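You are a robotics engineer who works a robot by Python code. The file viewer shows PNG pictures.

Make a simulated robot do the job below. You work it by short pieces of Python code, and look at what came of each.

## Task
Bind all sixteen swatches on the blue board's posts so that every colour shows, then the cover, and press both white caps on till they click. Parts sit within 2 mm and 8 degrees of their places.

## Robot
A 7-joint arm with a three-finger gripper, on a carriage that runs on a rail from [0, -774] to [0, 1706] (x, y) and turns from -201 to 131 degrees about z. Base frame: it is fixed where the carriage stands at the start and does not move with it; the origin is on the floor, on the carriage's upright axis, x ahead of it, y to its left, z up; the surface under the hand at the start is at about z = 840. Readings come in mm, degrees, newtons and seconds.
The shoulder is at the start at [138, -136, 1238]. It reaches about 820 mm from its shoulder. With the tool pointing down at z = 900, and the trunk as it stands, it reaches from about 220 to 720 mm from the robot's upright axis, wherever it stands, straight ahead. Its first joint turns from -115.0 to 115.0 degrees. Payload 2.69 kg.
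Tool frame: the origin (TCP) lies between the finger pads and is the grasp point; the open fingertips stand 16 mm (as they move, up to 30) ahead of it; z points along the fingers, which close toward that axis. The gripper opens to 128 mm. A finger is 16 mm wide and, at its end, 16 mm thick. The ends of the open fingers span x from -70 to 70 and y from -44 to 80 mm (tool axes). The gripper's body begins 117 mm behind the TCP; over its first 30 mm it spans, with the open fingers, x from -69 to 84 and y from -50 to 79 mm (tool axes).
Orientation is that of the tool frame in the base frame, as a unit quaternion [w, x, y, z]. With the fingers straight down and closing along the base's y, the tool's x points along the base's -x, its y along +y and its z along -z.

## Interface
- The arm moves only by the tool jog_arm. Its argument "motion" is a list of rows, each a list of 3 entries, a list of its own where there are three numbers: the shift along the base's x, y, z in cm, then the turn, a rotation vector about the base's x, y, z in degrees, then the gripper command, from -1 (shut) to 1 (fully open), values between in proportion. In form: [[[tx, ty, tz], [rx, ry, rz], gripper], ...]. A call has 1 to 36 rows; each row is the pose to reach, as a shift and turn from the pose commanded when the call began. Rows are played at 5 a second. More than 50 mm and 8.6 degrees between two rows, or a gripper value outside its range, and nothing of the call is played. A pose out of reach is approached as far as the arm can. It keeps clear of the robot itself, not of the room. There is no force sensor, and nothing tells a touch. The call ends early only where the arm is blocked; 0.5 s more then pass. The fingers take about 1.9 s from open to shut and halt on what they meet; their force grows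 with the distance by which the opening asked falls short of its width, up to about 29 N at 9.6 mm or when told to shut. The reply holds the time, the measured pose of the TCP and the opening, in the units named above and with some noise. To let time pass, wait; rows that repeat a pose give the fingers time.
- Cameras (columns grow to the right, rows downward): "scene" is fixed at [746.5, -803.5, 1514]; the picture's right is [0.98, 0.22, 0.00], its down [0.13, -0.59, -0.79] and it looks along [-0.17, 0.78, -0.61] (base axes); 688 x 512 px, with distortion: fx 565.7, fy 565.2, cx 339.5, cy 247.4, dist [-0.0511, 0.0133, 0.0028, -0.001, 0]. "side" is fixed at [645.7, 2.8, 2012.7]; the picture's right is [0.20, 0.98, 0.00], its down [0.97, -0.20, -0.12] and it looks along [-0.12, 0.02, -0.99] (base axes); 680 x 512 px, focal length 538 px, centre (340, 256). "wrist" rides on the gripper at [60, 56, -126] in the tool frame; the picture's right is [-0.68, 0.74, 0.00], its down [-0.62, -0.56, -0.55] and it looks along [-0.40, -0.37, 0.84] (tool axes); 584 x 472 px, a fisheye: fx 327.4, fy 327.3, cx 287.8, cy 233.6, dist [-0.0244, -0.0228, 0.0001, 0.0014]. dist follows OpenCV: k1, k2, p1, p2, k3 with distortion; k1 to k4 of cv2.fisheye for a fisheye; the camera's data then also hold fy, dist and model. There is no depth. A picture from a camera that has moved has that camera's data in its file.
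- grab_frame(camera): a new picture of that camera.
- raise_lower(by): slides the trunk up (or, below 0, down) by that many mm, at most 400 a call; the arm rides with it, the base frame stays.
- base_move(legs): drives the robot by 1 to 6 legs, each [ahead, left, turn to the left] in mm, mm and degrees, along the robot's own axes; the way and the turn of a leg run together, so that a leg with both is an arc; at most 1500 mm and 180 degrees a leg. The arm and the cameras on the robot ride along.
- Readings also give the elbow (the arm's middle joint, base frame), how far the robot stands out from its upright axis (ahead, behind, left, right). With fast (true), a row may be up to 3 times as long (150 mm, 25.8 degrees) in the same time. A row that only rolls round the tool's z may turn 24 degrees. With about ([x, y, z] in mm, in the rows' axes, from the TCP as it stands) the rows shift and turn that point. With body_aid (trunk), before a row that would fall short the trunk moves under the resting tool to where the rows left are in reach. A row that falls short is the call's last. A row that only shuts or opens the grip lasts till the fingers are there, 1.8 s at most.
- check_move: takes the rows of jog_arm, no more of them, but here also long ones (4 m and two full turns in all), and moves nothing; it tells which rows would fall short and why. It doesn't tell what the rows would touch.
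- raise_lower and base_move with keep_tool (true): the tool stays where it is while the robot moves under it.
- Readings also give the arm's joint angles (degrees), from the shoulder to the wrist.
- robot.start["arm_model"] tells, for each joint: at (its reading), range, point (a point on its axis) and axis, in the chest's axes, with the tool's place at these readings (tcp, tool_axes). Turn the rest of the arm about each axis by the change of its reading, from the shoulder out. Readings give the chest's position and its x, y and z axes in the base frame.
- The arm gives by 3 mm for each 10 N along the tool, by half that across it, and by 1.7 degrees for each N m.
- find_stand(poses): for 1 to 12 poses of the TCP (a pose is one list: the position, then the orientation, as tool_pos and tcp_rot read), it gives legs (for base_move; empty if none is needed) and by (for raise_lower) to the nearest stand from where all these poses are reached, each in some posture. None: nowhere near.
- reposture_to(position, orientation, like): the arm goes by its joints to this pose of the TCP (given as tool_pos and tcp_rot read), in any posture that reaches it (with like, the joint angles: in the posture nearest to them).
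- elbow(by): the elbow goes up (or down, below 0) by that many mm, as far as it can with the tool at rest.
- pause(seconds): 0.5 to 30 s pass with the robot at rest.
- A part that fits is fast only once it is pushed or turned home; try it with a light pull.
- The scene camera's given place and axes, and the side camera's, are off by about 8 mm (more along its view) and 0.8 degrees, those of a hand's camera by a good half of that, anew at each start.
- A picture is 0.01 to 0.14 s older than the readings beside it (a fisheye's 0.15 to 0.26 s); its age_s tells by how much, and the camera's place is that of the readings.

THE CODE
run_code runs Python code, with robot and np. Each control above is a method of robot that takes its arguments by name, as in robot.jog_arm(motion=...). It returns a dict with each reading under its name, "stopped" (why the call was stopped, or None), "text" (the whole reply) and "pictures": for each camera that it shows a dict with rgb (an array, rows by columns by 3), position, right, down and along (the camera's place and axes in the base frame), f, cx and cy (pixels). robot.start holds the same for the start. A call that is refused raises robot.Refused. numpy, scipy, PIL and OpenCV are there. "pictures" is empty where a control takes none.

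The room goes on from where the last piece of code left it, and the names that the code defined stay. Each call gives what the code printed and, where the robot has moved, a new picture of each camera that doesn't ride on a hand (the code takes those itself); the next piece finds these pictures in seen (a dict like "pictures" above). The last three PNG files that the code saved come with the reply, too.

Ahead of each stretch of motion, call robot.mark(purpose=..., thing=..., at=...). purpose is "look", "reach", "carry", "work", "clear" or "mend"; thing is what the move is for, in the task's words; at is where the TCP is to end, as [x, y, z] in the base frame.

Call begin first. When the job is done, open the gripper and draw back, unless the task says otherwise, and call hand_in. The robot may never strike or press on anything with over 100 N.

Request:
begin()

```text
The code runs in /workdir/runs/start0.
time_s: 0.0
tool_pos: [465.9, -194.9, 1277.5]
tcp_rot: [0.001, 0.001, 1.0, 0.001]
grip_width: 128.1
joint angles: [60.3, -50.1, 12.8, 79.2, -33.8, 106.5, -43.9]
elbow: [231.8, -151.7, 1530.1]
trunk travel left (down, up): [-875.0, 115.0]
robot x, y, heading: [-1.4, -1.5, -0.0]
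stands out: [545.0, 219.0, 1916.0, 984.0]
chest position: [-0.2, 0.2, 1258.8]
chest axes: [[1.0, 0.0, 0.0], [0.0, 1.0, 0.0], [0.0, 0.0, 1.0]]
at 0 s; pictures: scene, side
```

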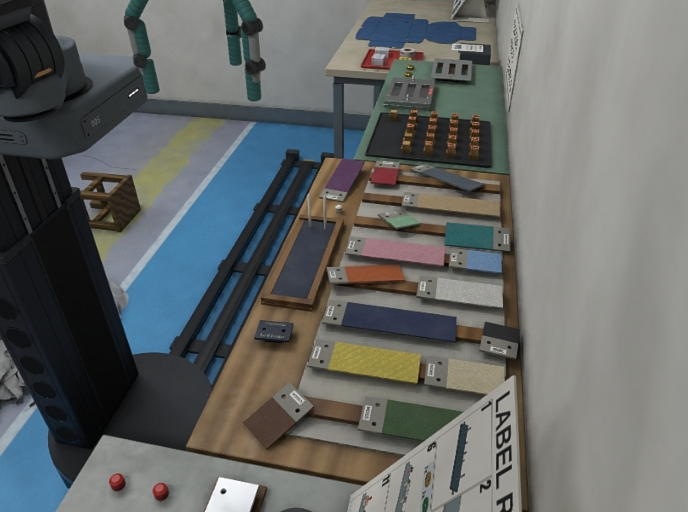

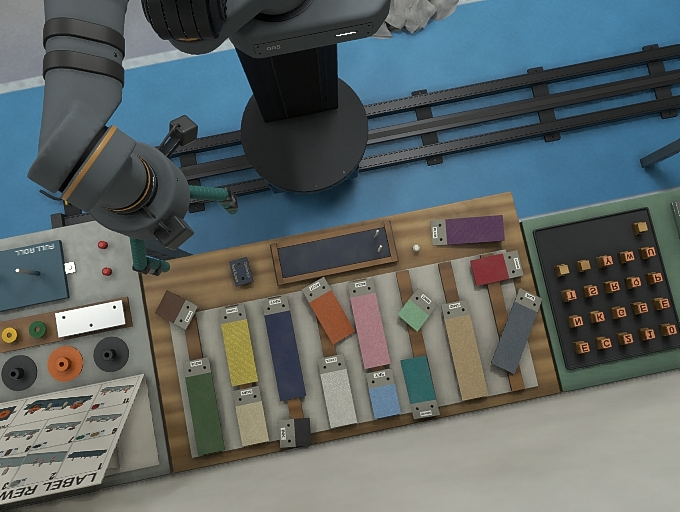

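```python
import numpy as np, cv2, os, json
from PIL import Image
s=robot.start
for k,v in s.items():
    if k!='pictures': print(k, v)
for c,p in s['pictures'].items():
    print(c,{k:(v if k!='rgb' else v.shape) for k,v in p.items()})
def save(img,name,scale=1,box=None):
    im=Image.fromarray(img)
    if box: im=im.crop(box)
    if scale!=1: im=im.resize((int(im.width*scale),int(im.height*scale)),Image.LANCZOS)
    im.save(name)
w=robot.grab_frame(camera='wrist')
print(w.keys())
p=w['pictures']['wrist'];print({k:(v if k!='rgb' else v.shape) for k,v in p.items()})
save(p['rgb'],'w.png',2)
save(s['pictures']['side']['rgb'],'side.png',3.5,(140,180,570,480))
save(s['pictures']['scene']['rgb'],'scene.png',4,(220,140,540,470))
print(os.getcwd())
```

```text
stopped None
text time_s: 0.0
tool_pos: [465.9, -194.9, 1277.5]
tcp_rot: [0.001, 0.001, 1.0, 0.001]
grip_width: 128.1
joint angles: [60.3, -50.1, 12.8, 79.2, -33.8, 106.5, -43.9]
elbow: [231.8, -151.7, 1530.1]
trunk travel left (down, up): [-875.0, 115.0]
robot x, y, heading: [-1.4, -1.5, -0.0]
stands out: [545.0, 219.0, 1916.0, 984.0]
chest position: [-0.2, 0.2, 1258.8]
chest axes: [[1.0, 0.0, 0.0], [0.0, 1.0, 0.0], [0.0, 0.0, 1.0]]
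time_s 0.0
tool_pos [465.9, -194.9, 1277.5]
tcp_rot [0.001, 0.001, 1.0, 0.001]
grip_width 128.1
joint angles [60.3, -50.1, 12.8, 79.2, -33.8, 106.5, -43.9]
elbow [231.8, -151.7, 1530.1]
trunk travel left (down, up) [-875.0, 115.0]
robot x, y, heading [-1.4, -1.5, -0.0]
stands out [545.0, 219.0, 1916.0, 984.0]
chest position [-0.2, 0.2, 1258.8]
chest axes [[1.0, 0.0, 0.0], [0.0, 1.0, 0.0], [0.0, 0.0, 1.0]]
arm_model {'at': [60.3, -50.14, 12.82, 79.25, -33.76, 106.53, -43.93], 'range': [[-112.0, 112.0], [-135.0, 135.0], [-18.0, 155.0], [2.0, 147.0], [-164.0, 164.0], [-164.0, 164.0], [-172.0, 172.0]], 'point': [[60.0, 0.0, -100.0], [137.8, -136.4, -20.0], [137.8, -136.4, 0.0], [234.2, -153.7, 272.3], [308.8, -167.0, 304.7], [464.7, -195.0, 299.0], [464.8, -194.9, 229.0]], 'axis': [[0.0, 0.0, -1.0], [0.0, 0.0, -1.0], [0.1764, 0.9843, 0.0], [0.1764, 0.9843, 0.0], [0.9837, -0.1763, -0.036], [0.6019, 0.6235, -0.4989], [0.001, 0.001, -1.0]], 'slides': [False, False, False, False, False, False, False], 'tcp': [465.0, -194.7, 19.0], 'tool_axes': [[-1.0, 0.001, -0.001], [0.001, 1.0, 0.001], [0.001, 0.001, -1.0]]}
scene {'position': array([ 746.5, -803.5, 1514. ]), 'right': array([0.9765, 0.2155, 0.    ]), 'down': array([ 0.1311, -0.5938, -0.7939]), 'along': array([-0.1711,  0.7752, -0.6081]), 'f': 565.7, 'cx': 339.5, 'cy': 247.4, 'fy': 565.2, 'dist': array([-0.0511,  0.0133,  0.0028, -0.001 ,  0.    ]), 'model': 'radial', 'age_s': 0.043, 'rgb': (512, 688, 3)}
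wrist {'position': array([ 403.7, -138.7, 1401.6]), 'right': array([6.757e-01, 7.372e-01, 2.000e-04]), 'down': array([ 0.6162, -0.5651,  0.5486]), 'along': array([ 0.4045, -0.3706, -0.8361]), 'f': 327.4, 'cx': 287.8, 'cy': 233.6, 'fy': 327.3, 'dist': array([-0.0244, -0.0228,  0.0001,  0.0014]), 'model': 'fisheye', 'age_s': 0.185, 'rgb': (472, 584, 3)}
side {'position': array([ 645.7,    2.8, 2012.7]), 'right': array([0.2041, 0.9789, 0.    ]), 'down': array([ 0.9718, -0.2026, -0.1208]), 'along': array([-0.1183,  0.0247, -0.9927]), 'f': 537.6, 'cx': 340.0, 'cy': 256.0, 'age_s': 0.032, 'rgb': (512, 680, 3)}
dict_keys(['stopped', 'text', 'taken', 'pictures'])
{'position': array([ 403.7, -138.7, 1401.6]), 'right': array([6.757e-01, 7.372e-01, 2.000e-04]), 'down': array([ 0.6162, -0.5651,  0.5486]), 'along': array([ 0.4045, -0.3706, -0.8361]), 'f': 327.4, 'cx': 287.8, 'cy': 233.6, 'fy': 327.3, 'dist': array([-0.0244, -0.0228,  0.0001,  0.0014]), 'model': 'fisheye', 'age_s': 0.185, 'rgb': (472, 584, 3)}
/workdir/runs/start0
at 0 s; pictures: w.png, side.png, scene.png
```

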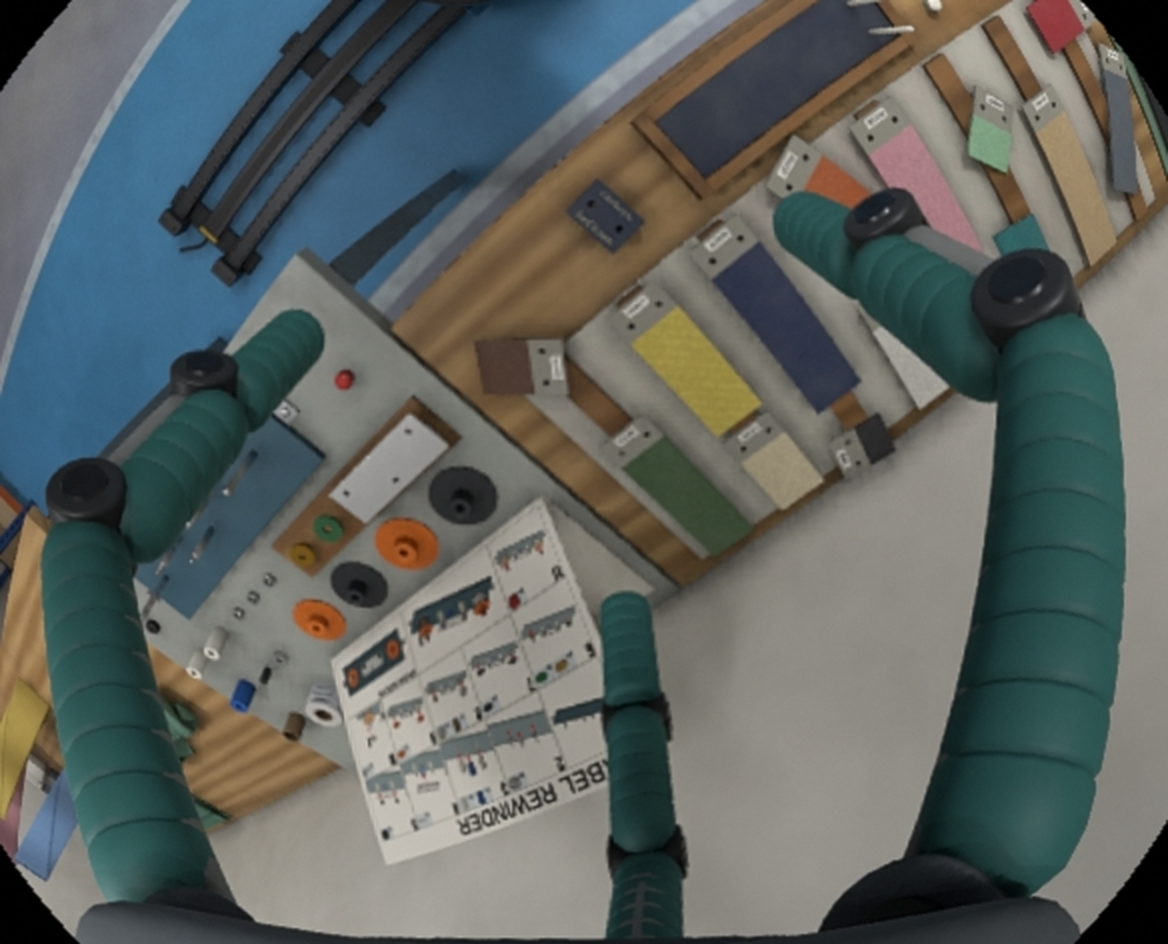

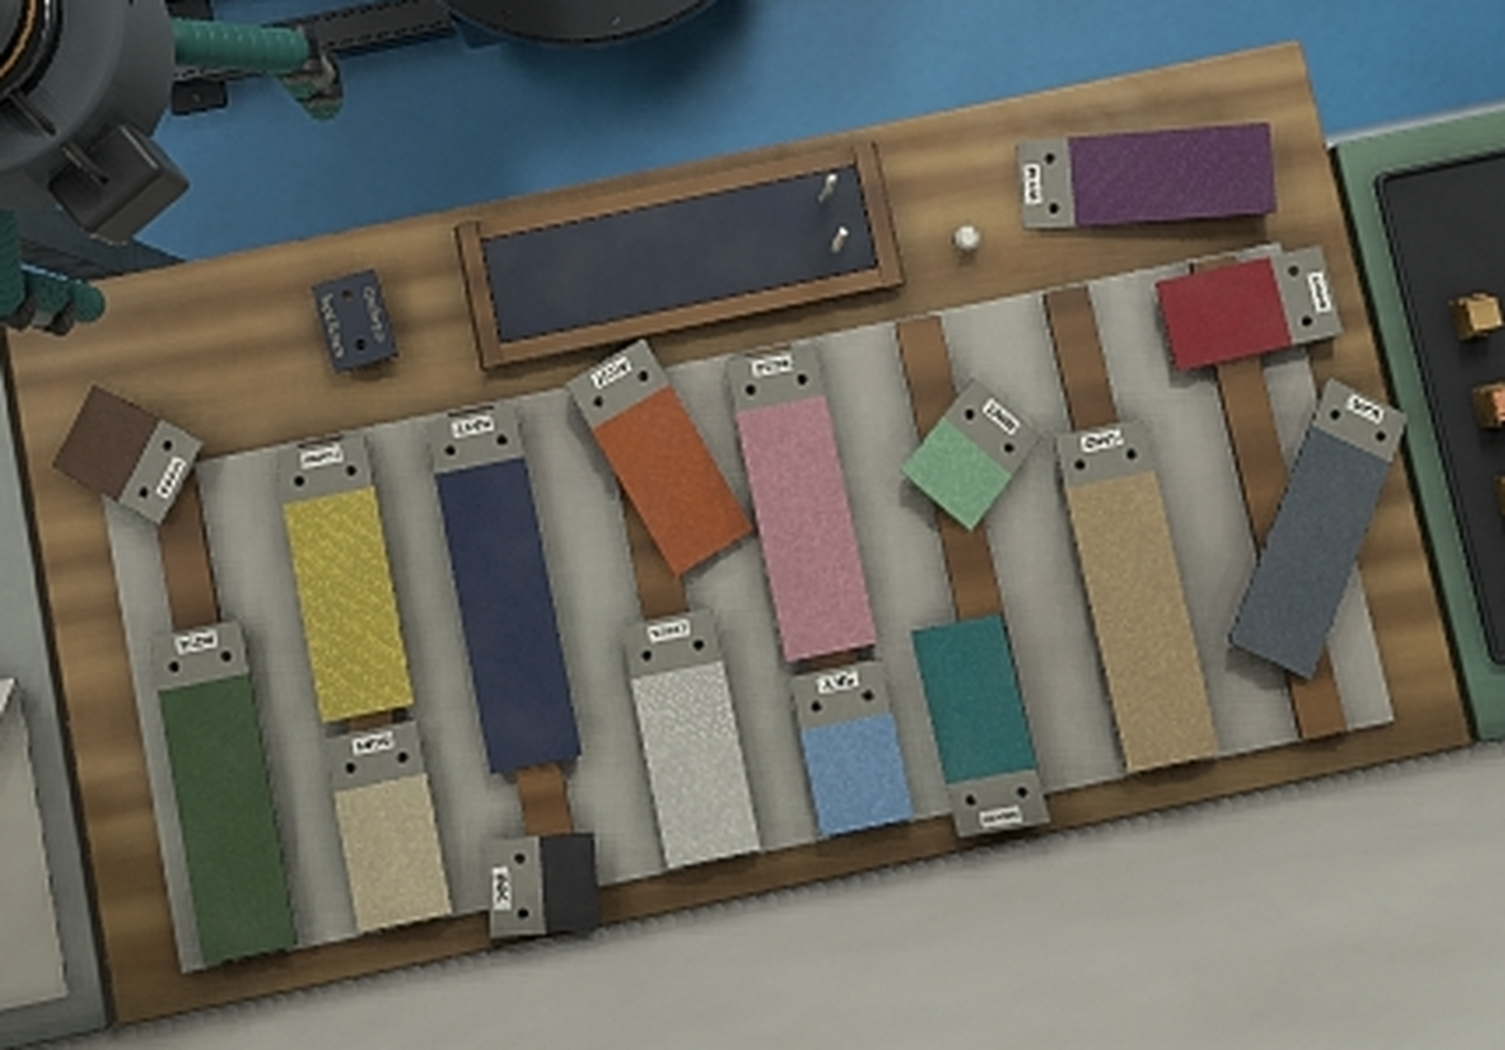

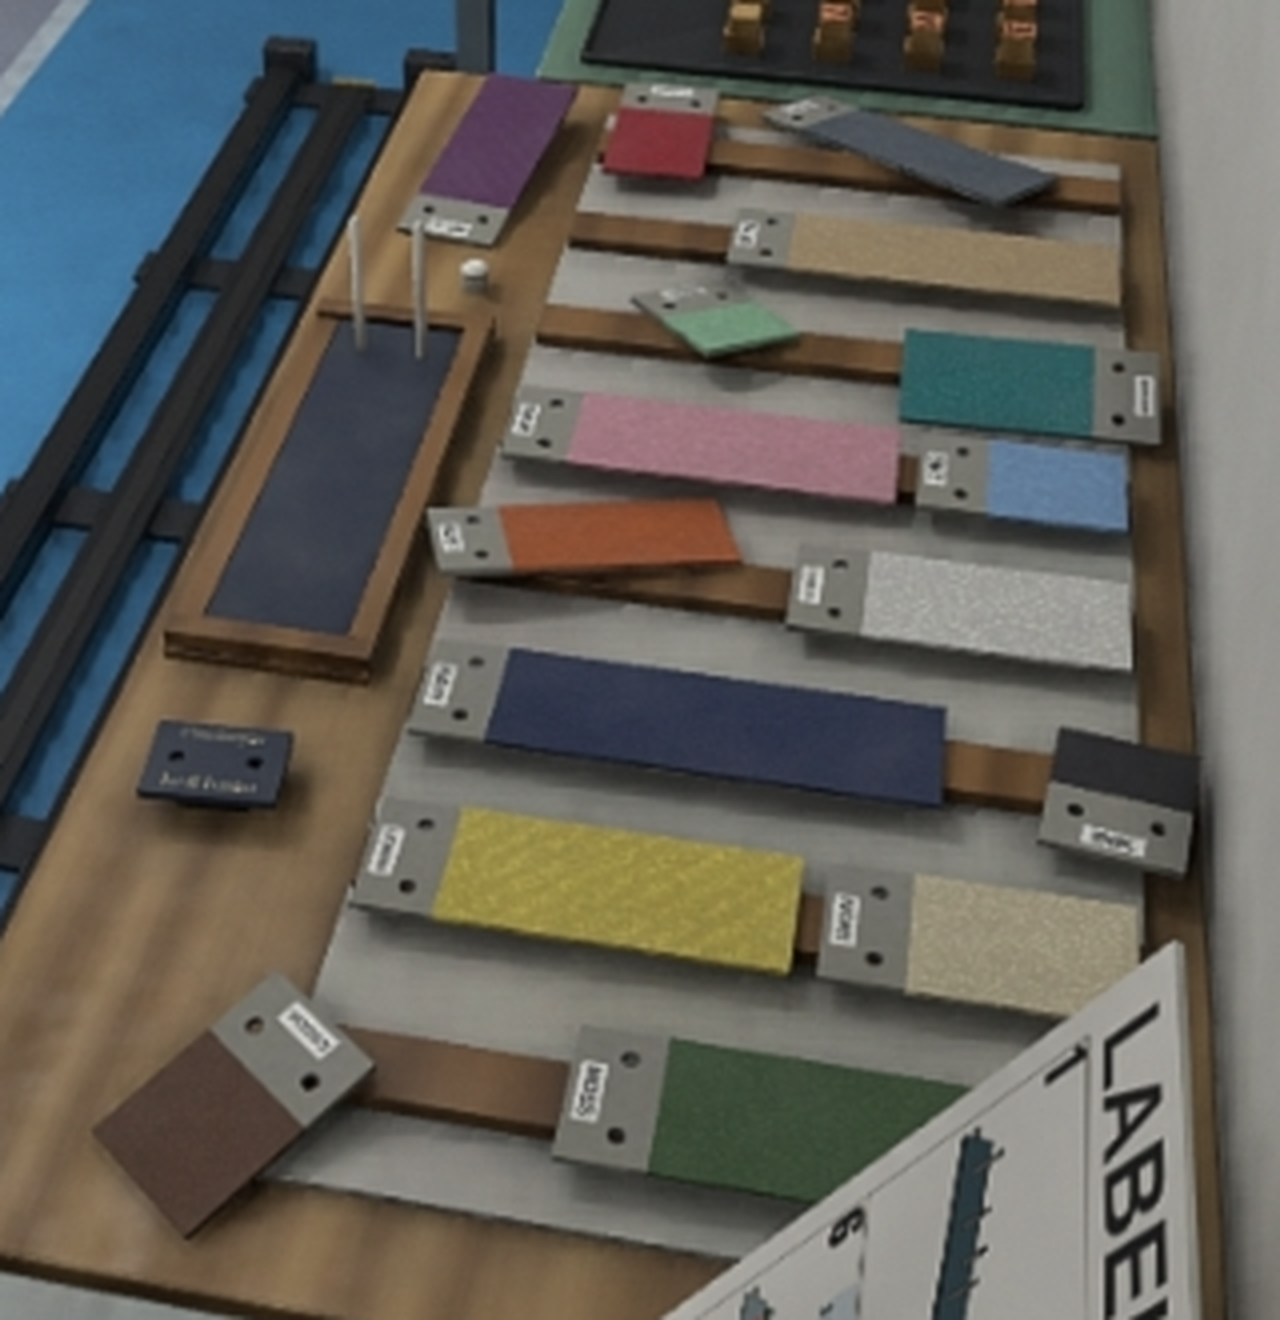

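```python
import time
def grab(cam,n=1):
    ims=[]
    for i in range(n):
        p=robot.grab_frame(camera=cam)['pictures'][cam]
        ims.append(p['rgb'].astype(np.float32))
    p=dict(p); p['avg']=np.mean(ims,0); p['rgb']=np.clip(p['avg']+.5,0,255).astype(np.uint8); p['sd']=np.std(ims,0).mean()
    return p
t=time.time()
S0=grab('side',12);C0=grab('scene',12);W0=grab('wrist',12)
print(time.time()-t,S0['sd'],C0['sd'],W0['sd'])
def save(img,name,scale=1,box=None,gamma=None):
    if box: img=img[box[1]:box[3],box[0]:box[2]]
    img=img.astype(np.float32)
    if gamma: img=255*(np.clip(img,0,255)/255)**gamma
    if scale!=1: img=cv2.resize(img,None,fx=scale,fy=scale,interpolation=cv2.INTER_CUBIC)
    Image.fromarray(np.clip(img,0,255).astype(np.uint8)).save(name)
save(S0['avg'],'a.png',8,(360,190,550,320),0.8)
save(C0['avg'],'b.png',10,(290,145,430,260),0.8)
save(C0['avg'],'c.png',10,(235,280,355,400),0.7)
```

```text
20.142603635787964 0.7155948 0.72077894 4.50342
at 0 s; pictures: a.png, b.png, c.png
```

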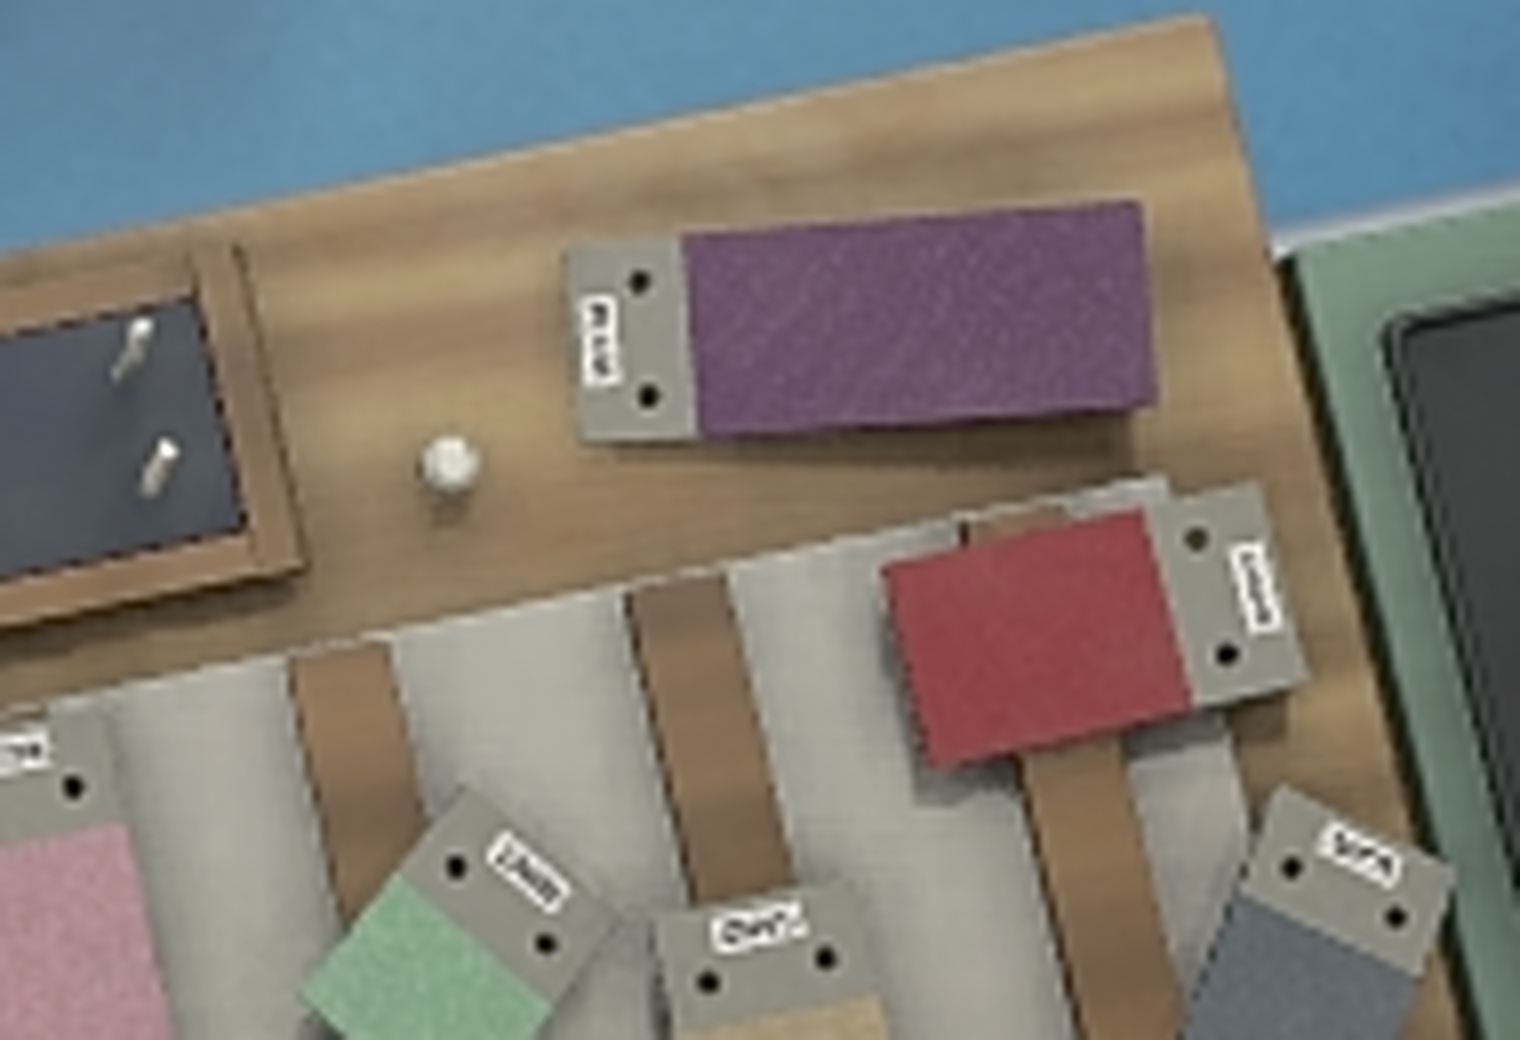

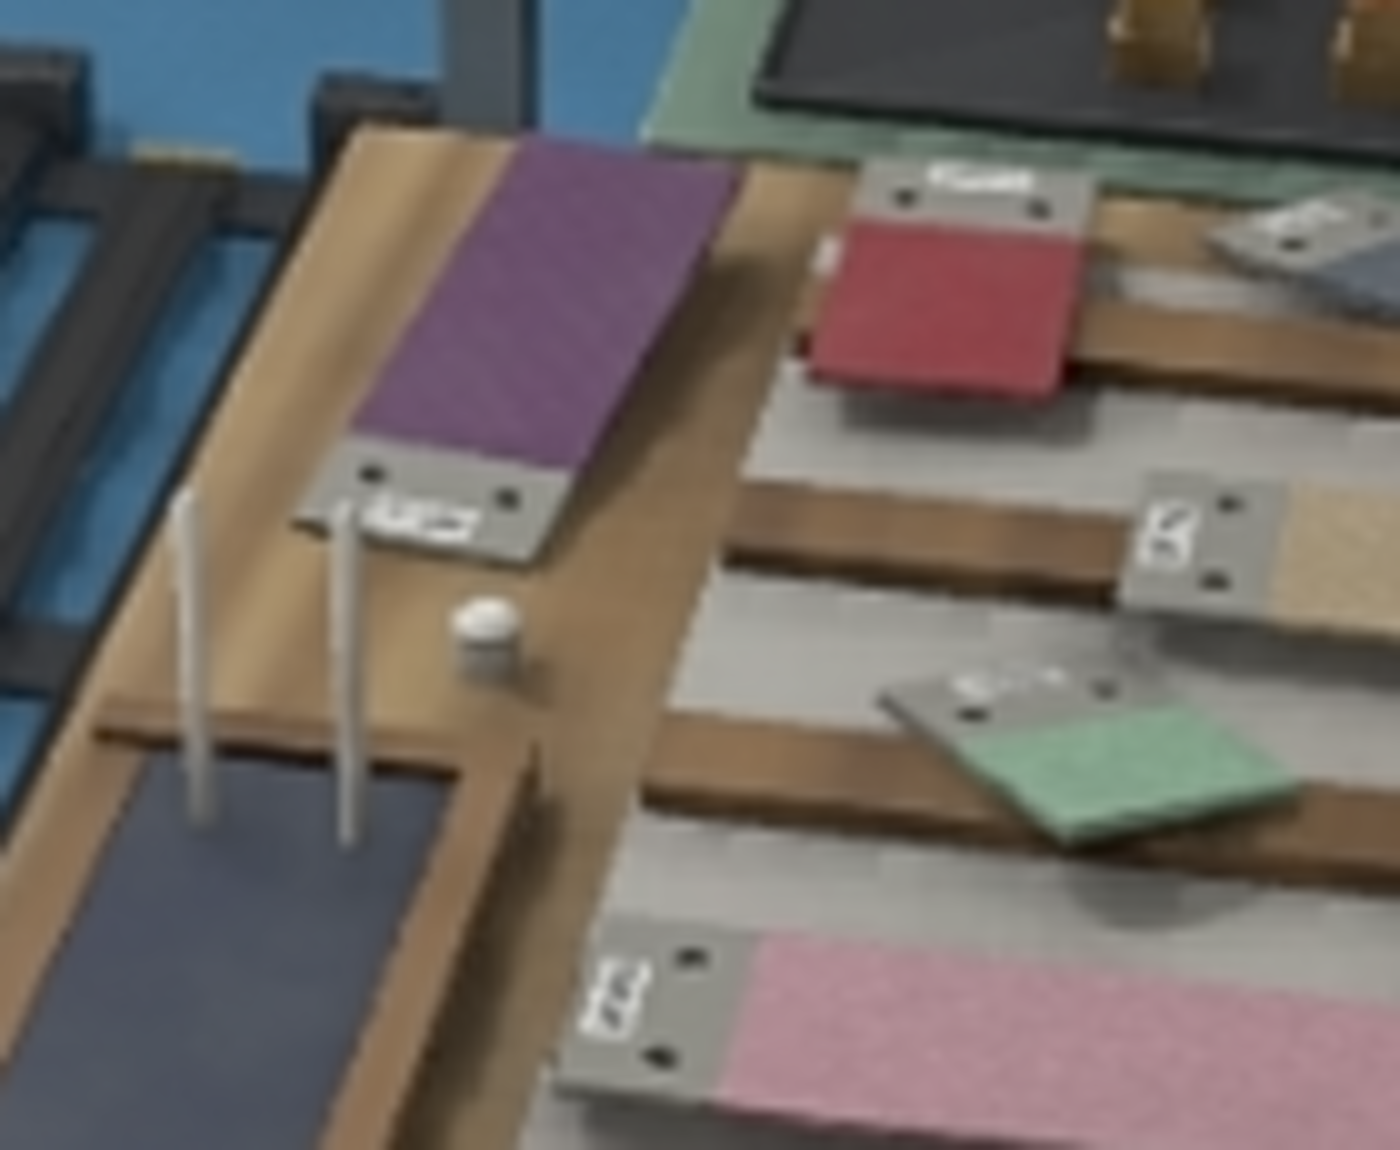

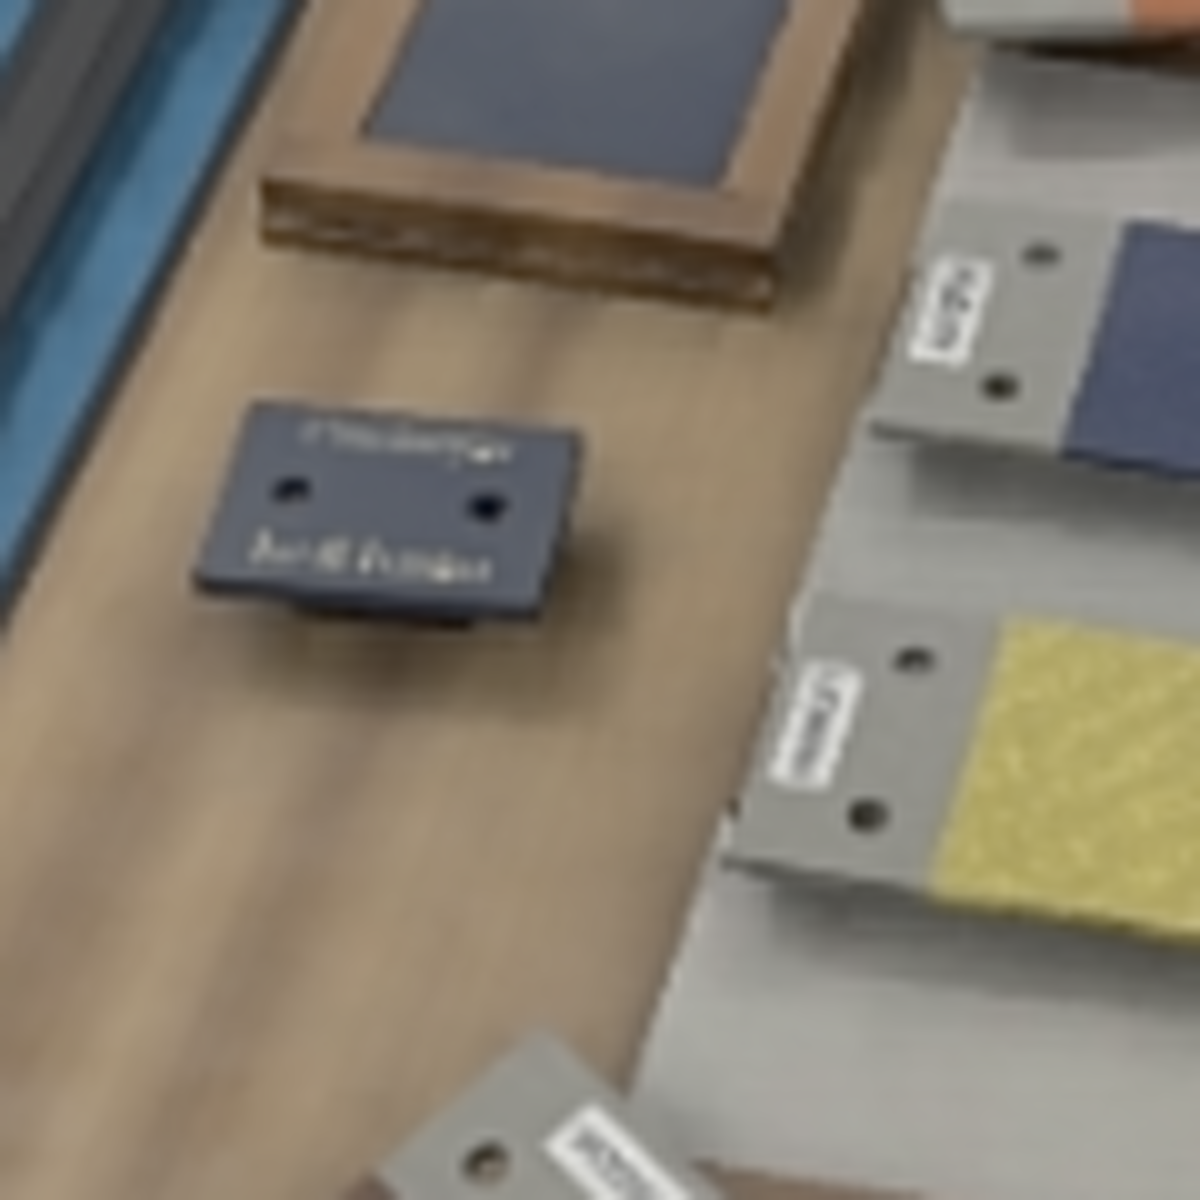

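```python
lib='''
import numpy as np, cv2
from scipy.spatial.transform import Rotation as Rot
def q2R(q): return Rot.from_quat([q[1],q[2],q[3],q[0]]).as_matrix()
def R2q(R):
    q=Rot.from_matrix(R).as_quat(); return [q[3],q[0],q[1],q[2]]
def rv(v): return Rot.from_rotvec(np.radians(v)).as_matrix()
def Rz(a): return rv([0,0,a])
class Cam:
    def __init__(s,p,pos=None,R=None):
        s.pos=np.array(p['position'] if pos is None else pos,float)
        if R is None:
            R=np.array([p['right'],p['down'],p['along']],float).T
            u,_,vt=np.linalg.svd(R); R=u@vt
        s.R=R; s.fx=p['f']; s.fy=p.get('fy',p['f']); s.cx=p['cx']; s.cy=p['cy']
        s.model=p.get('model'); s.dist=np.array(p.get('dist',[0,0,0,0,0]),float); s.p={k:v for k,v in p.items() if k not in('rgb','avg')}
    def moved(s,d):
        return Cam(s.p,s.pos+np.array(d[:3]),rv(d[3:6])@s.R)
    def proj(s,P):
        P=np.asarray(P,float); X=(P-s.pos)@s.R
        if s.model=='fisheye':
            r=np.hypot(X[...,0],X[...,1])+1e-12; t=np.arctan2(r,X[...,2]); k=s.dist; t2=t*t
            td=t*(1+t2*(k[0]+t2*(k[1]+t2*(k[2]+t2*k[3])))); x=td*X[...,0]/r; y=td*X[...,1]/r
        else:
            a=X[...,0]/X[...,2]; b=X[...,1]/X[...,2]; k1,k2,p1,p2,k3=s.dist; r2=a*a+b*b; c=1+r2*(k1+r2*(k2+r2*k3))
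            x=a*c+2*p1*a*b+p2*(r2+2*a*a); y=b*c+p1*(r2+2*b*b)+2*p2*a*b
        return np.stack([s.fx*x+s.cx,s.fy*y+s.cy],-1)
    def ray(s,uv):
        uv=np.asarray(uv,float); x=(uv[...,0]-s.cx)/s.fx; y=(uv[...,1]-s.cy)/s.fy
        if s.model=='fisheye':
            td=np.hypot(x,y)+1e-12; t=td.copy(); k=s.dist
            for i in range(30):
                t2=t*t; t=td/(1+t2*(k[0]+t2*(k[1]+t2*(k[2]+t2*k[3]))))
            d=np.stack([np.sin(t)*x/td,np.sin(t)*y/td,np.cos(t)],-1)
        else:
            a=x.copy();b=y.copy();k1,k2,p1,p2,k3=s.dist
            for i in range(20):
                r2=a*a+b*b;c=1+r2*(k1+r2*(k2+r2*k3))
                a,b=(x-2*p1*a*b-p2*(r2+2*a*a))/c,(y-p1*(r2+2*b*b)-2*p2*a*b)/c
            d=np.stack([a,b,np.ones_like(a)],-1); d/=np.linalg.norm(d,axis=-1,keepdims=True)
        return d@s.R.T
    def onz(s,uv,z):
        d=s.ray(uv); t=(z-s.pos[2])/d[...,2]; return s.pos+d*t[...,None] if np.ndim(t) else s.pos+d*t
def tri(cams,uvs):
    A=np.zeros((3,3));b=np.zeros(3)
    for c,u in zip(cams,uvs):
        d=c.ray(u);M=np.eye(3)-np.outer(d,d);A+=M;b+=M@c.pos
    P=np.linalg.solve(A,b); return P,[np.round(c.proj(P)-u,2) for c,u in zip(cams,uvs)]
def ortho(cam,img,x0,x1,y0,y1,z,k=2):
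    # rows: x grows downward; cols: y grows to the right
    xs=x0+(np.arange(int((x1-x0)*k))+.5)/k; ys=y0+(np.arange(int((y1-y0)*k))+.5)/k
    X,Y=np.meshgrid(xs,ys,indexing='ij'); uv=cam.proj(np.stack([X,Y,np.full_like(X,z)],-1)).astype(np.float32)
    return cv2.remap(img.astype(np.float32),uv[...,0],uv[...,1],cv2.INTER_CUBIC)
def grid(im,x0,x1,y0,y1,k,step=50):
    im=np.ascontiguousarray(np.clip(im,0,255).astype(np.uint8))
    for x in range(int(np.ceil(x0/step)*step),int(x1),step):
        r=int((x-x0)*k); cv2.line(im,(0,r),(12,r),(255,255,0),1); cv2.putText(im,str(x),(14,r+4),0,.4,(255,255,0),1)
        for y in range(int(np.ceil(y0/step)*step),int(y1),step): cv2.drawMarker(im,(int((y-y0)*k),r),(255,255,0),0,5,1)
    for y in range(int(np.ceil(y0/step)*step),int(y1),step):
        c=int((y-y0)*k); cv2.putText(im,str(y),(c-12,12),0,.4,(255,255,0),1)
    return im
'''
open('lib.py','w').write(lib); exec(lib)
cS=Cam(S0);cC=Cam(C0);cW0=Cam(W0)
def sA(x,y): return np.array([360+(x+.5)/8-.5,190+(y+.5)/8-.5])
def sB(x,y): return np.array([290+(x+.5)/10-.5,145+(y+.5)/10-.5])
pairs={'postA_top':((142,327),(186,490)),'postB_top':((167,450),(346,505)),'postA_bot':((120,376),(203,826)),'postB_bot':((150,490),(350,843)),
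'cap':((450,462),(488,616)),'plumh1':((639,281),(372,473)),'plumh2':((648,396),(507,498)),'plumc1':((1140,202),(525,135)),'plumc2':((1156,404),(748,166)),'plumc3':((582,440),(533,556)),
'redh1':((1197,539),(905,197)),'redh2':((1227,653),(1039,208)),'minth1':((456,866),(972,713)),'minth2':((545,943),(1104,689)),'tablec':((1208,14),(357,126))}
for k,(a,b) in pairs.items():
    P,e=tri([cS,cC],[sA(*a),sB(*b)]); print(k,P.round(1),e)
k=1.5
save(grid(ortho(cS,S0['avg'],380,900,-460,480,860,k),380,900,-460,480,k),'a.png')
save(grid(ortho(cC,C0['avg'],380,900,-460,480,860,k),380,900,-460,480,k),'b.png')
save(grid(ortho(cW0,W0['avg'],380,900,-460,480,860,k),380,900,-460,480,k),'c.png')
```

```text
postA_top [479.2 116.4 916.7] [array([0.09, 0.21]), array([-0.24, -0.03])]
postB_top [512.1 115.8 918. ] [array([0.09, 0.23]), array([-0.26, -0.03])]
postA_bot [479.6 116.1 835.1] [array([0.18, 0.44]), array([-0.5 , -0.06])]
postB_bot [511.5 117.4 834.7] [array([0.03, 0.07]), array([-0.08, -0.01])]
cap [521.9 199.5 839.6] [array([0.12, 0.31]), array([-0.33, -0.03])]
plumh1 [481.3 263.5 831.7] [array([-0.01, -0.02]), array([0.02, 0.  ])]
plumh2 [513.7 258.4 832.5] [array([0.03, 0.06]), array([-0.07, -0.01])]
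plumc1 [488.8 400.  847.1] [array([-0.25, -0.6 ]), array([0.58, 0.05])]
plumc2 [545.4 389.7 850.9] [array([-0.12, -0.31]), array([0.3 , 0.02])]
plumc3 [523.  238.2 831. ] [array([0.21, 0.53]), array([-0.57, -0.05])]
redh1 [583.4 393.7 844.8] [array([-0.13, -0.33]), array([0.32, 0.02])]
redh2 [615.7 393.9 845.7] [array([-0.09, -0.23]), array([0.22, 0.01])]
minth1 [630.8 175.6 846.1] [array([0.16, 0.44]), array([-0.48, -0.03])]
minth2 [656.2 195.1 843. ] [array([0.18, 0.51]), array([-0.55, -0.02])]
tablec [436.6 440.2 822.3] [array([-0.29, -0.69]), array([0.66, 0.07])]
at 0 s; pictures: a.png, b.png, c.png
```

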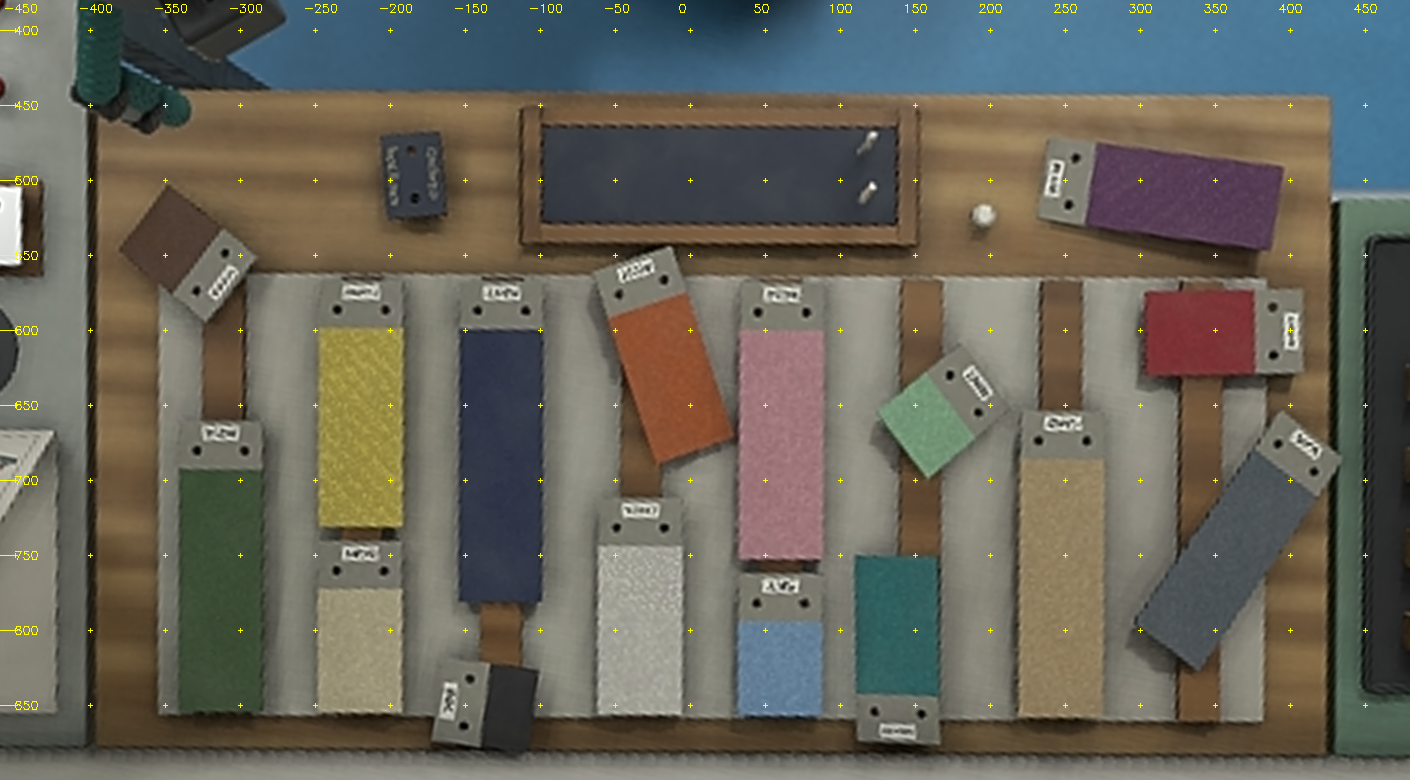

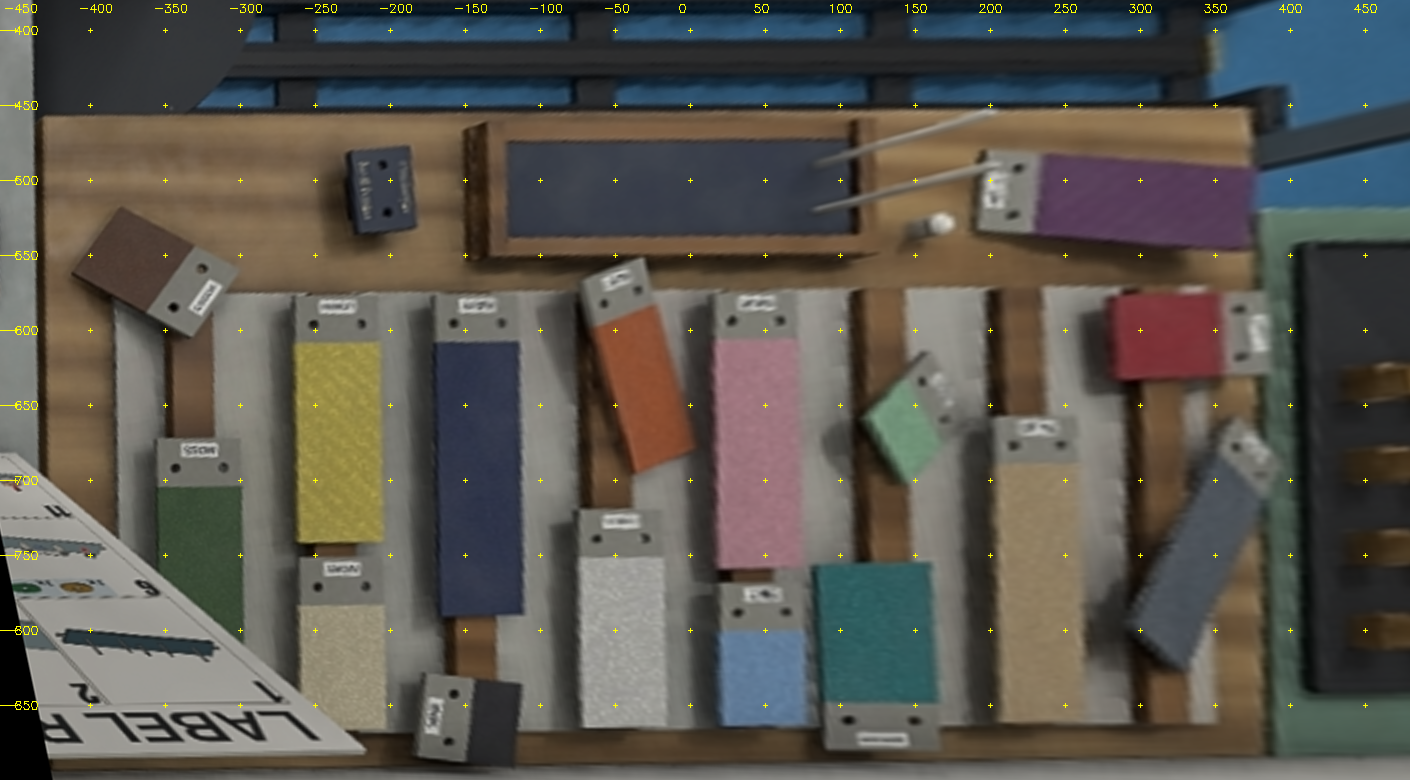

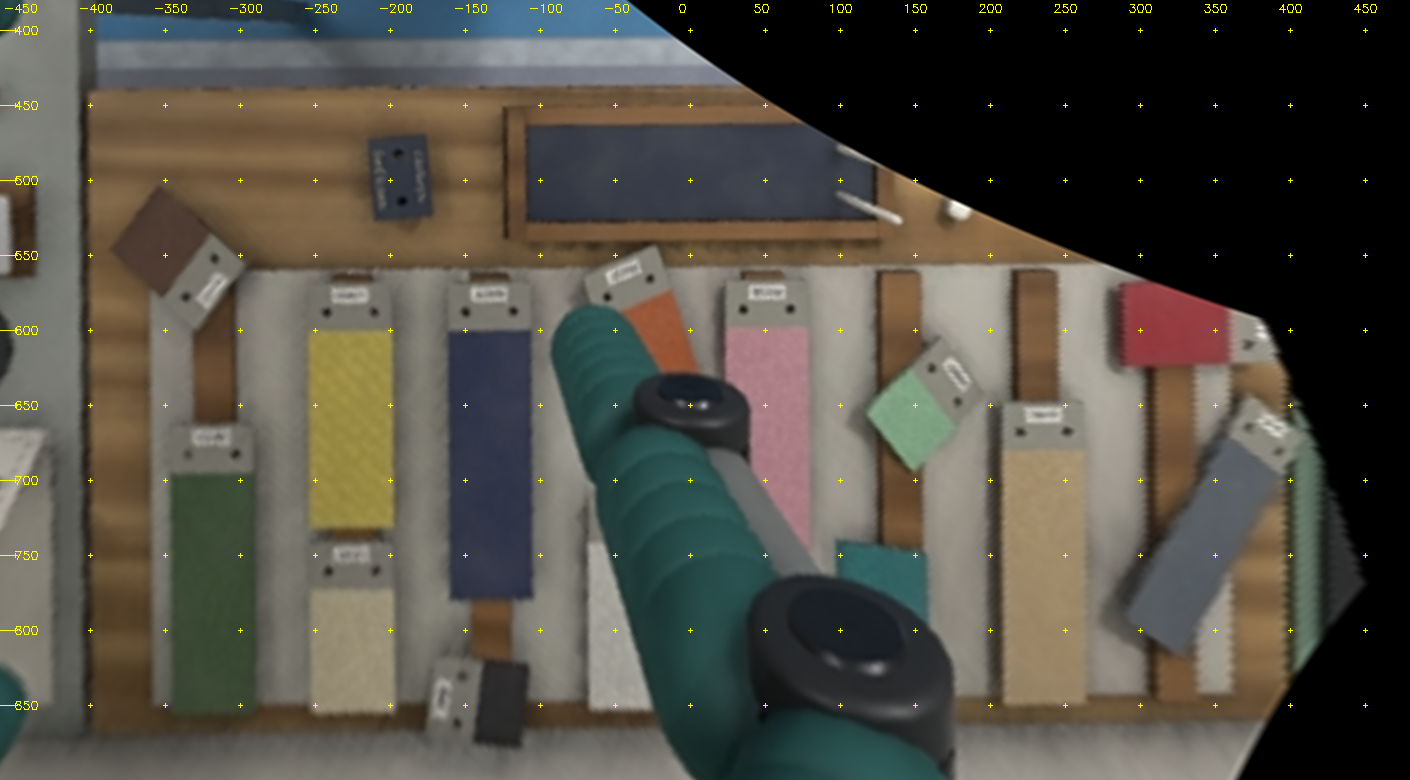

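```python
from scipy.optimize import least_squares
from scipy import ndimage as ndi
HS=dict(navy=((478,311),(525,311)),sand=((1038,440),(1086,440)),moss=((196,450),(244,450)),rose=((758,312),(806,312)),slate=((1278,443),(1314,471)),lemon=((337,310),(385,310)),plum=((1076,158),(1069,204)),chalk=((616,527),(664,527)),rust=((619,293),(664,279)),lagoon=((874,711),(921,713)),ivory=((336,570),(384,570)),ruby=((1273,308),(1273,355)),sky=((757,603),(804,603)),cocoa=((225,253),(196,291)),mint=((950,375),(978,412)),ink=((470,679),(464,726)),cover=((411,150),(415,198)))
HC=dict(navy=((454,323),(501,322)),sand=((1013,445),(1061,444)),moss=((175,468),(223,467)),rose=((732,321),(780,320)),slate=((1235,447),(1263,476)),lemon=((313,324),(361,323)),plum=((1018,168),(1013,215)),chalk=((597,539),(645,538)),rust=((603,304),(637,290)),lagoon=((849,720),(915,720)),ivory=((318,587),(366,586)),ruby=((1240,309),(1241,357)),sky=((738,612),(786,611)),cocoa=((202,268),(174,307)),mint=((922,381),(944,419)),ink=((453,693),(448,741)),cover=((383,164),(387,212)))
HW=dict(navy=((466,312),(513,311)),sand=((1020,431),(1067,431)),moss=((188,455),(235,454)),rose=((743,309),(790,308)),lemon=((326,312),(373,312)),rust=((608,296),(650,278)),ivory=((328,571),(375,571)),cocoa=((214,258),(186,297)),mint=((932,367),(957,401)),ink=((462,676),(457,722)),cover=((398,153),(402,201)))
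def blob(img,uv,r=3,sign=-1):
    g=img.mean(2); u,v=int(round(uv[0])),int(round(uv[1])); pt=g[v-r:v+r+1,u-r:u+r+1]
    yy,xx=np.mgrid[v-r:v+r+1,u-r:u+r+1]
    w=(np.hypot(xx-uv[0],yy-uv[1])<=r+.2)
    f=lambda p:((p[2]+p[3]*np.exp(-((xx-p[0])**2/p[4]**2+(yy-p[1])**2/p[5]**2)/2))-pt)[w]
    o=least_squares(f,[uv[0],uv[1],np.median(pt),sign*40,1,1],loss='soft_l1',f_scale=4)
    return o.x[:2]
obs=[]
for ci,(H,cam,im) in enumerate([(HS,cS,S0),(HC,cC,C0),(HW,cW0,W0)]):
    for n,hh in H.items():
        for j,(c,r) in enumerate(hh):
            u0=cam.proj([380+(r+.5)/1.5,-460+(c+.5)/1.5,860]); u=blob(im['avg'],u0)
            if np.linalg.norm(u-u0)>1: print('far',ci,n,j,u-u0); u=u0
            obs.append((ci,(n,j),u))
for k in ['postA_top','postB_top','cap']:
    obs.append((0,(k,0),sA(*pairs[k][0])));obs.append((1,(k,0),sB(*pairs[k][1])))
keys=list(dict.fromkeys(o[1] for o in obs)); base=[cS,cC,cW0]
P0=np.array([tri([base[o[0]] for o in obs if o[1]==k],[o[2] for o in obs if o[1]==k])[0] for k in keys])
flat=['navy','sand','moss','rose','lemon','chalk','ivory','sky','ruby','ink','cocoa']
def res(x):
    cams=[base[i].moved(x[6*i:6*i+6]) for i in range(3)]; P=x[20:].reshape(-1,3); r=[]
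    for ci,k,u in obs: r+=list((cams[ci].proj(P[keys.index(k)])-u)/.2)
    r+=list(x[:18]/np.array([6,6,8,.5,.5,.5]*2+[3,3,3,.3,.3,.3]))
    for n in HS:
        a,b=P[keys.index((n,0))],P[keys.index((n,1))]; r.append((np.linalg.norm(a-b)-x[19])/.1)
        if n in flat: r+=[(a[2]-x[18])/.2,(b[2]-x[18])/.2]
    return np.array(r)
o=least_squares(res,np.r_[np.zeros(18),850,32,P0.ravel()],loss='soft_l1')
x=o.x;print(x[:18].reshape(3,6).round(2),x[18:20],np.sqrt(np.mean(o.fun**2)))
PH={k:x[20:].reshape(-1,3)[i] for i,k in enumerate(keys)}
for k,v in PH.items(): print(k,v.round(1))
cS1,cC1,cW1=[base[i].moved(x[6*i:6*i+6]) for i in range(3)]
save(C0['avg'],'a.png',8,(400,190,540,380),0.8)
save(C0['avg'],'b.png',5,(100,0,300,130),0.8)
save(S0['avg'],'c.png',7,(260,350,470,470),0.8)
```

```text
far 1 slate 0 [-0.91693921  2.91885424]
far 1 slate 1 [0.79720531 3.02494182]
[[ -2.59   1.32   2.01  -0.21  -0.43   0.57]
 [  0.57   0.28 -10.05   0.4    0.37  -0.28]
 [  0.46  -0.4    0.62   0.38  -0.21  -0.1 ]] [850.41827154  32.33353982] 0.4501132004035623
('navy', 0) [ 594.  -146.7  850.4]
('navy', 1) [ 593.8 -114.4  850.4]
('sand', 0) [677.8 232.1 850.5]
('sand', 1) [677.6 264.4 850.4]
('moss', 0) [ 690.5 -335.5  850.3]
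('moss', 1) [ 690.2 -303.1  850.4]
('rose', 0) [593.3  42.3 850.4]
('rose', 1) [593.   74.6 850.4]
('slate', 0) [678.7 394.9 844.1]
('slate', 1) [697.9 420.7 840.3]
('lemon', 0) [ 594.4 -241.2  850.3]
('lemon', 1) [ 594.2 -208.9  850.4]
('plum', 0) [485.9 257.6 838.2]
('plum', 1) [517.9 252.9 838.6]
('chalk', 0) [739.5 -51.8 850.4]
('chalk', 1) [739.2 -19.4 850.5]
('rust', 0) [582.7 -51.3 856. ]
('rust', 1) [572.1 -21.4 850.1]
('lagoon', 0) [863.  124.  845.4]
('lagoon', 1) [862.1 154.7 855.5]
('ivory', 0) [ 770.5 -240.4  850.4]
('ivory', 1) [ 770.3 -208.   850.4]
('ruby', 0) [586.5 388.  850.4]
('ruby', 1) [618.8 388.9 850.4]
('sky', 0) [789.4  43.4 850.4]
('sky', 1) [789.2  75.7 850.4]
('cocoa', 0) [ 556.9 -316.9  850.6]
('cocoa', 1) [ 582.9 -336.2  850.5]
('mint', 0) [634.5 172.  849.3]
('mint', 1) [659.4 192.3 846. ]
('ink', 0) [ 842.7 -149.4  850.4]
('ink', 1) [ 874.7 -153.5  850.5]
('cover', 0) [ 486.5 -192.7  849.4]
('cover', 1) [ 518.7 -189.8  849.3]
('postA_top', 0) [484.  111.5 921.6]
('postB_top', 0) [516.5 111.3 922.3]
('cap', 0) [526.1 194.2 845.5]
at 0 s; pictures: a.png, b.png, c.png
```

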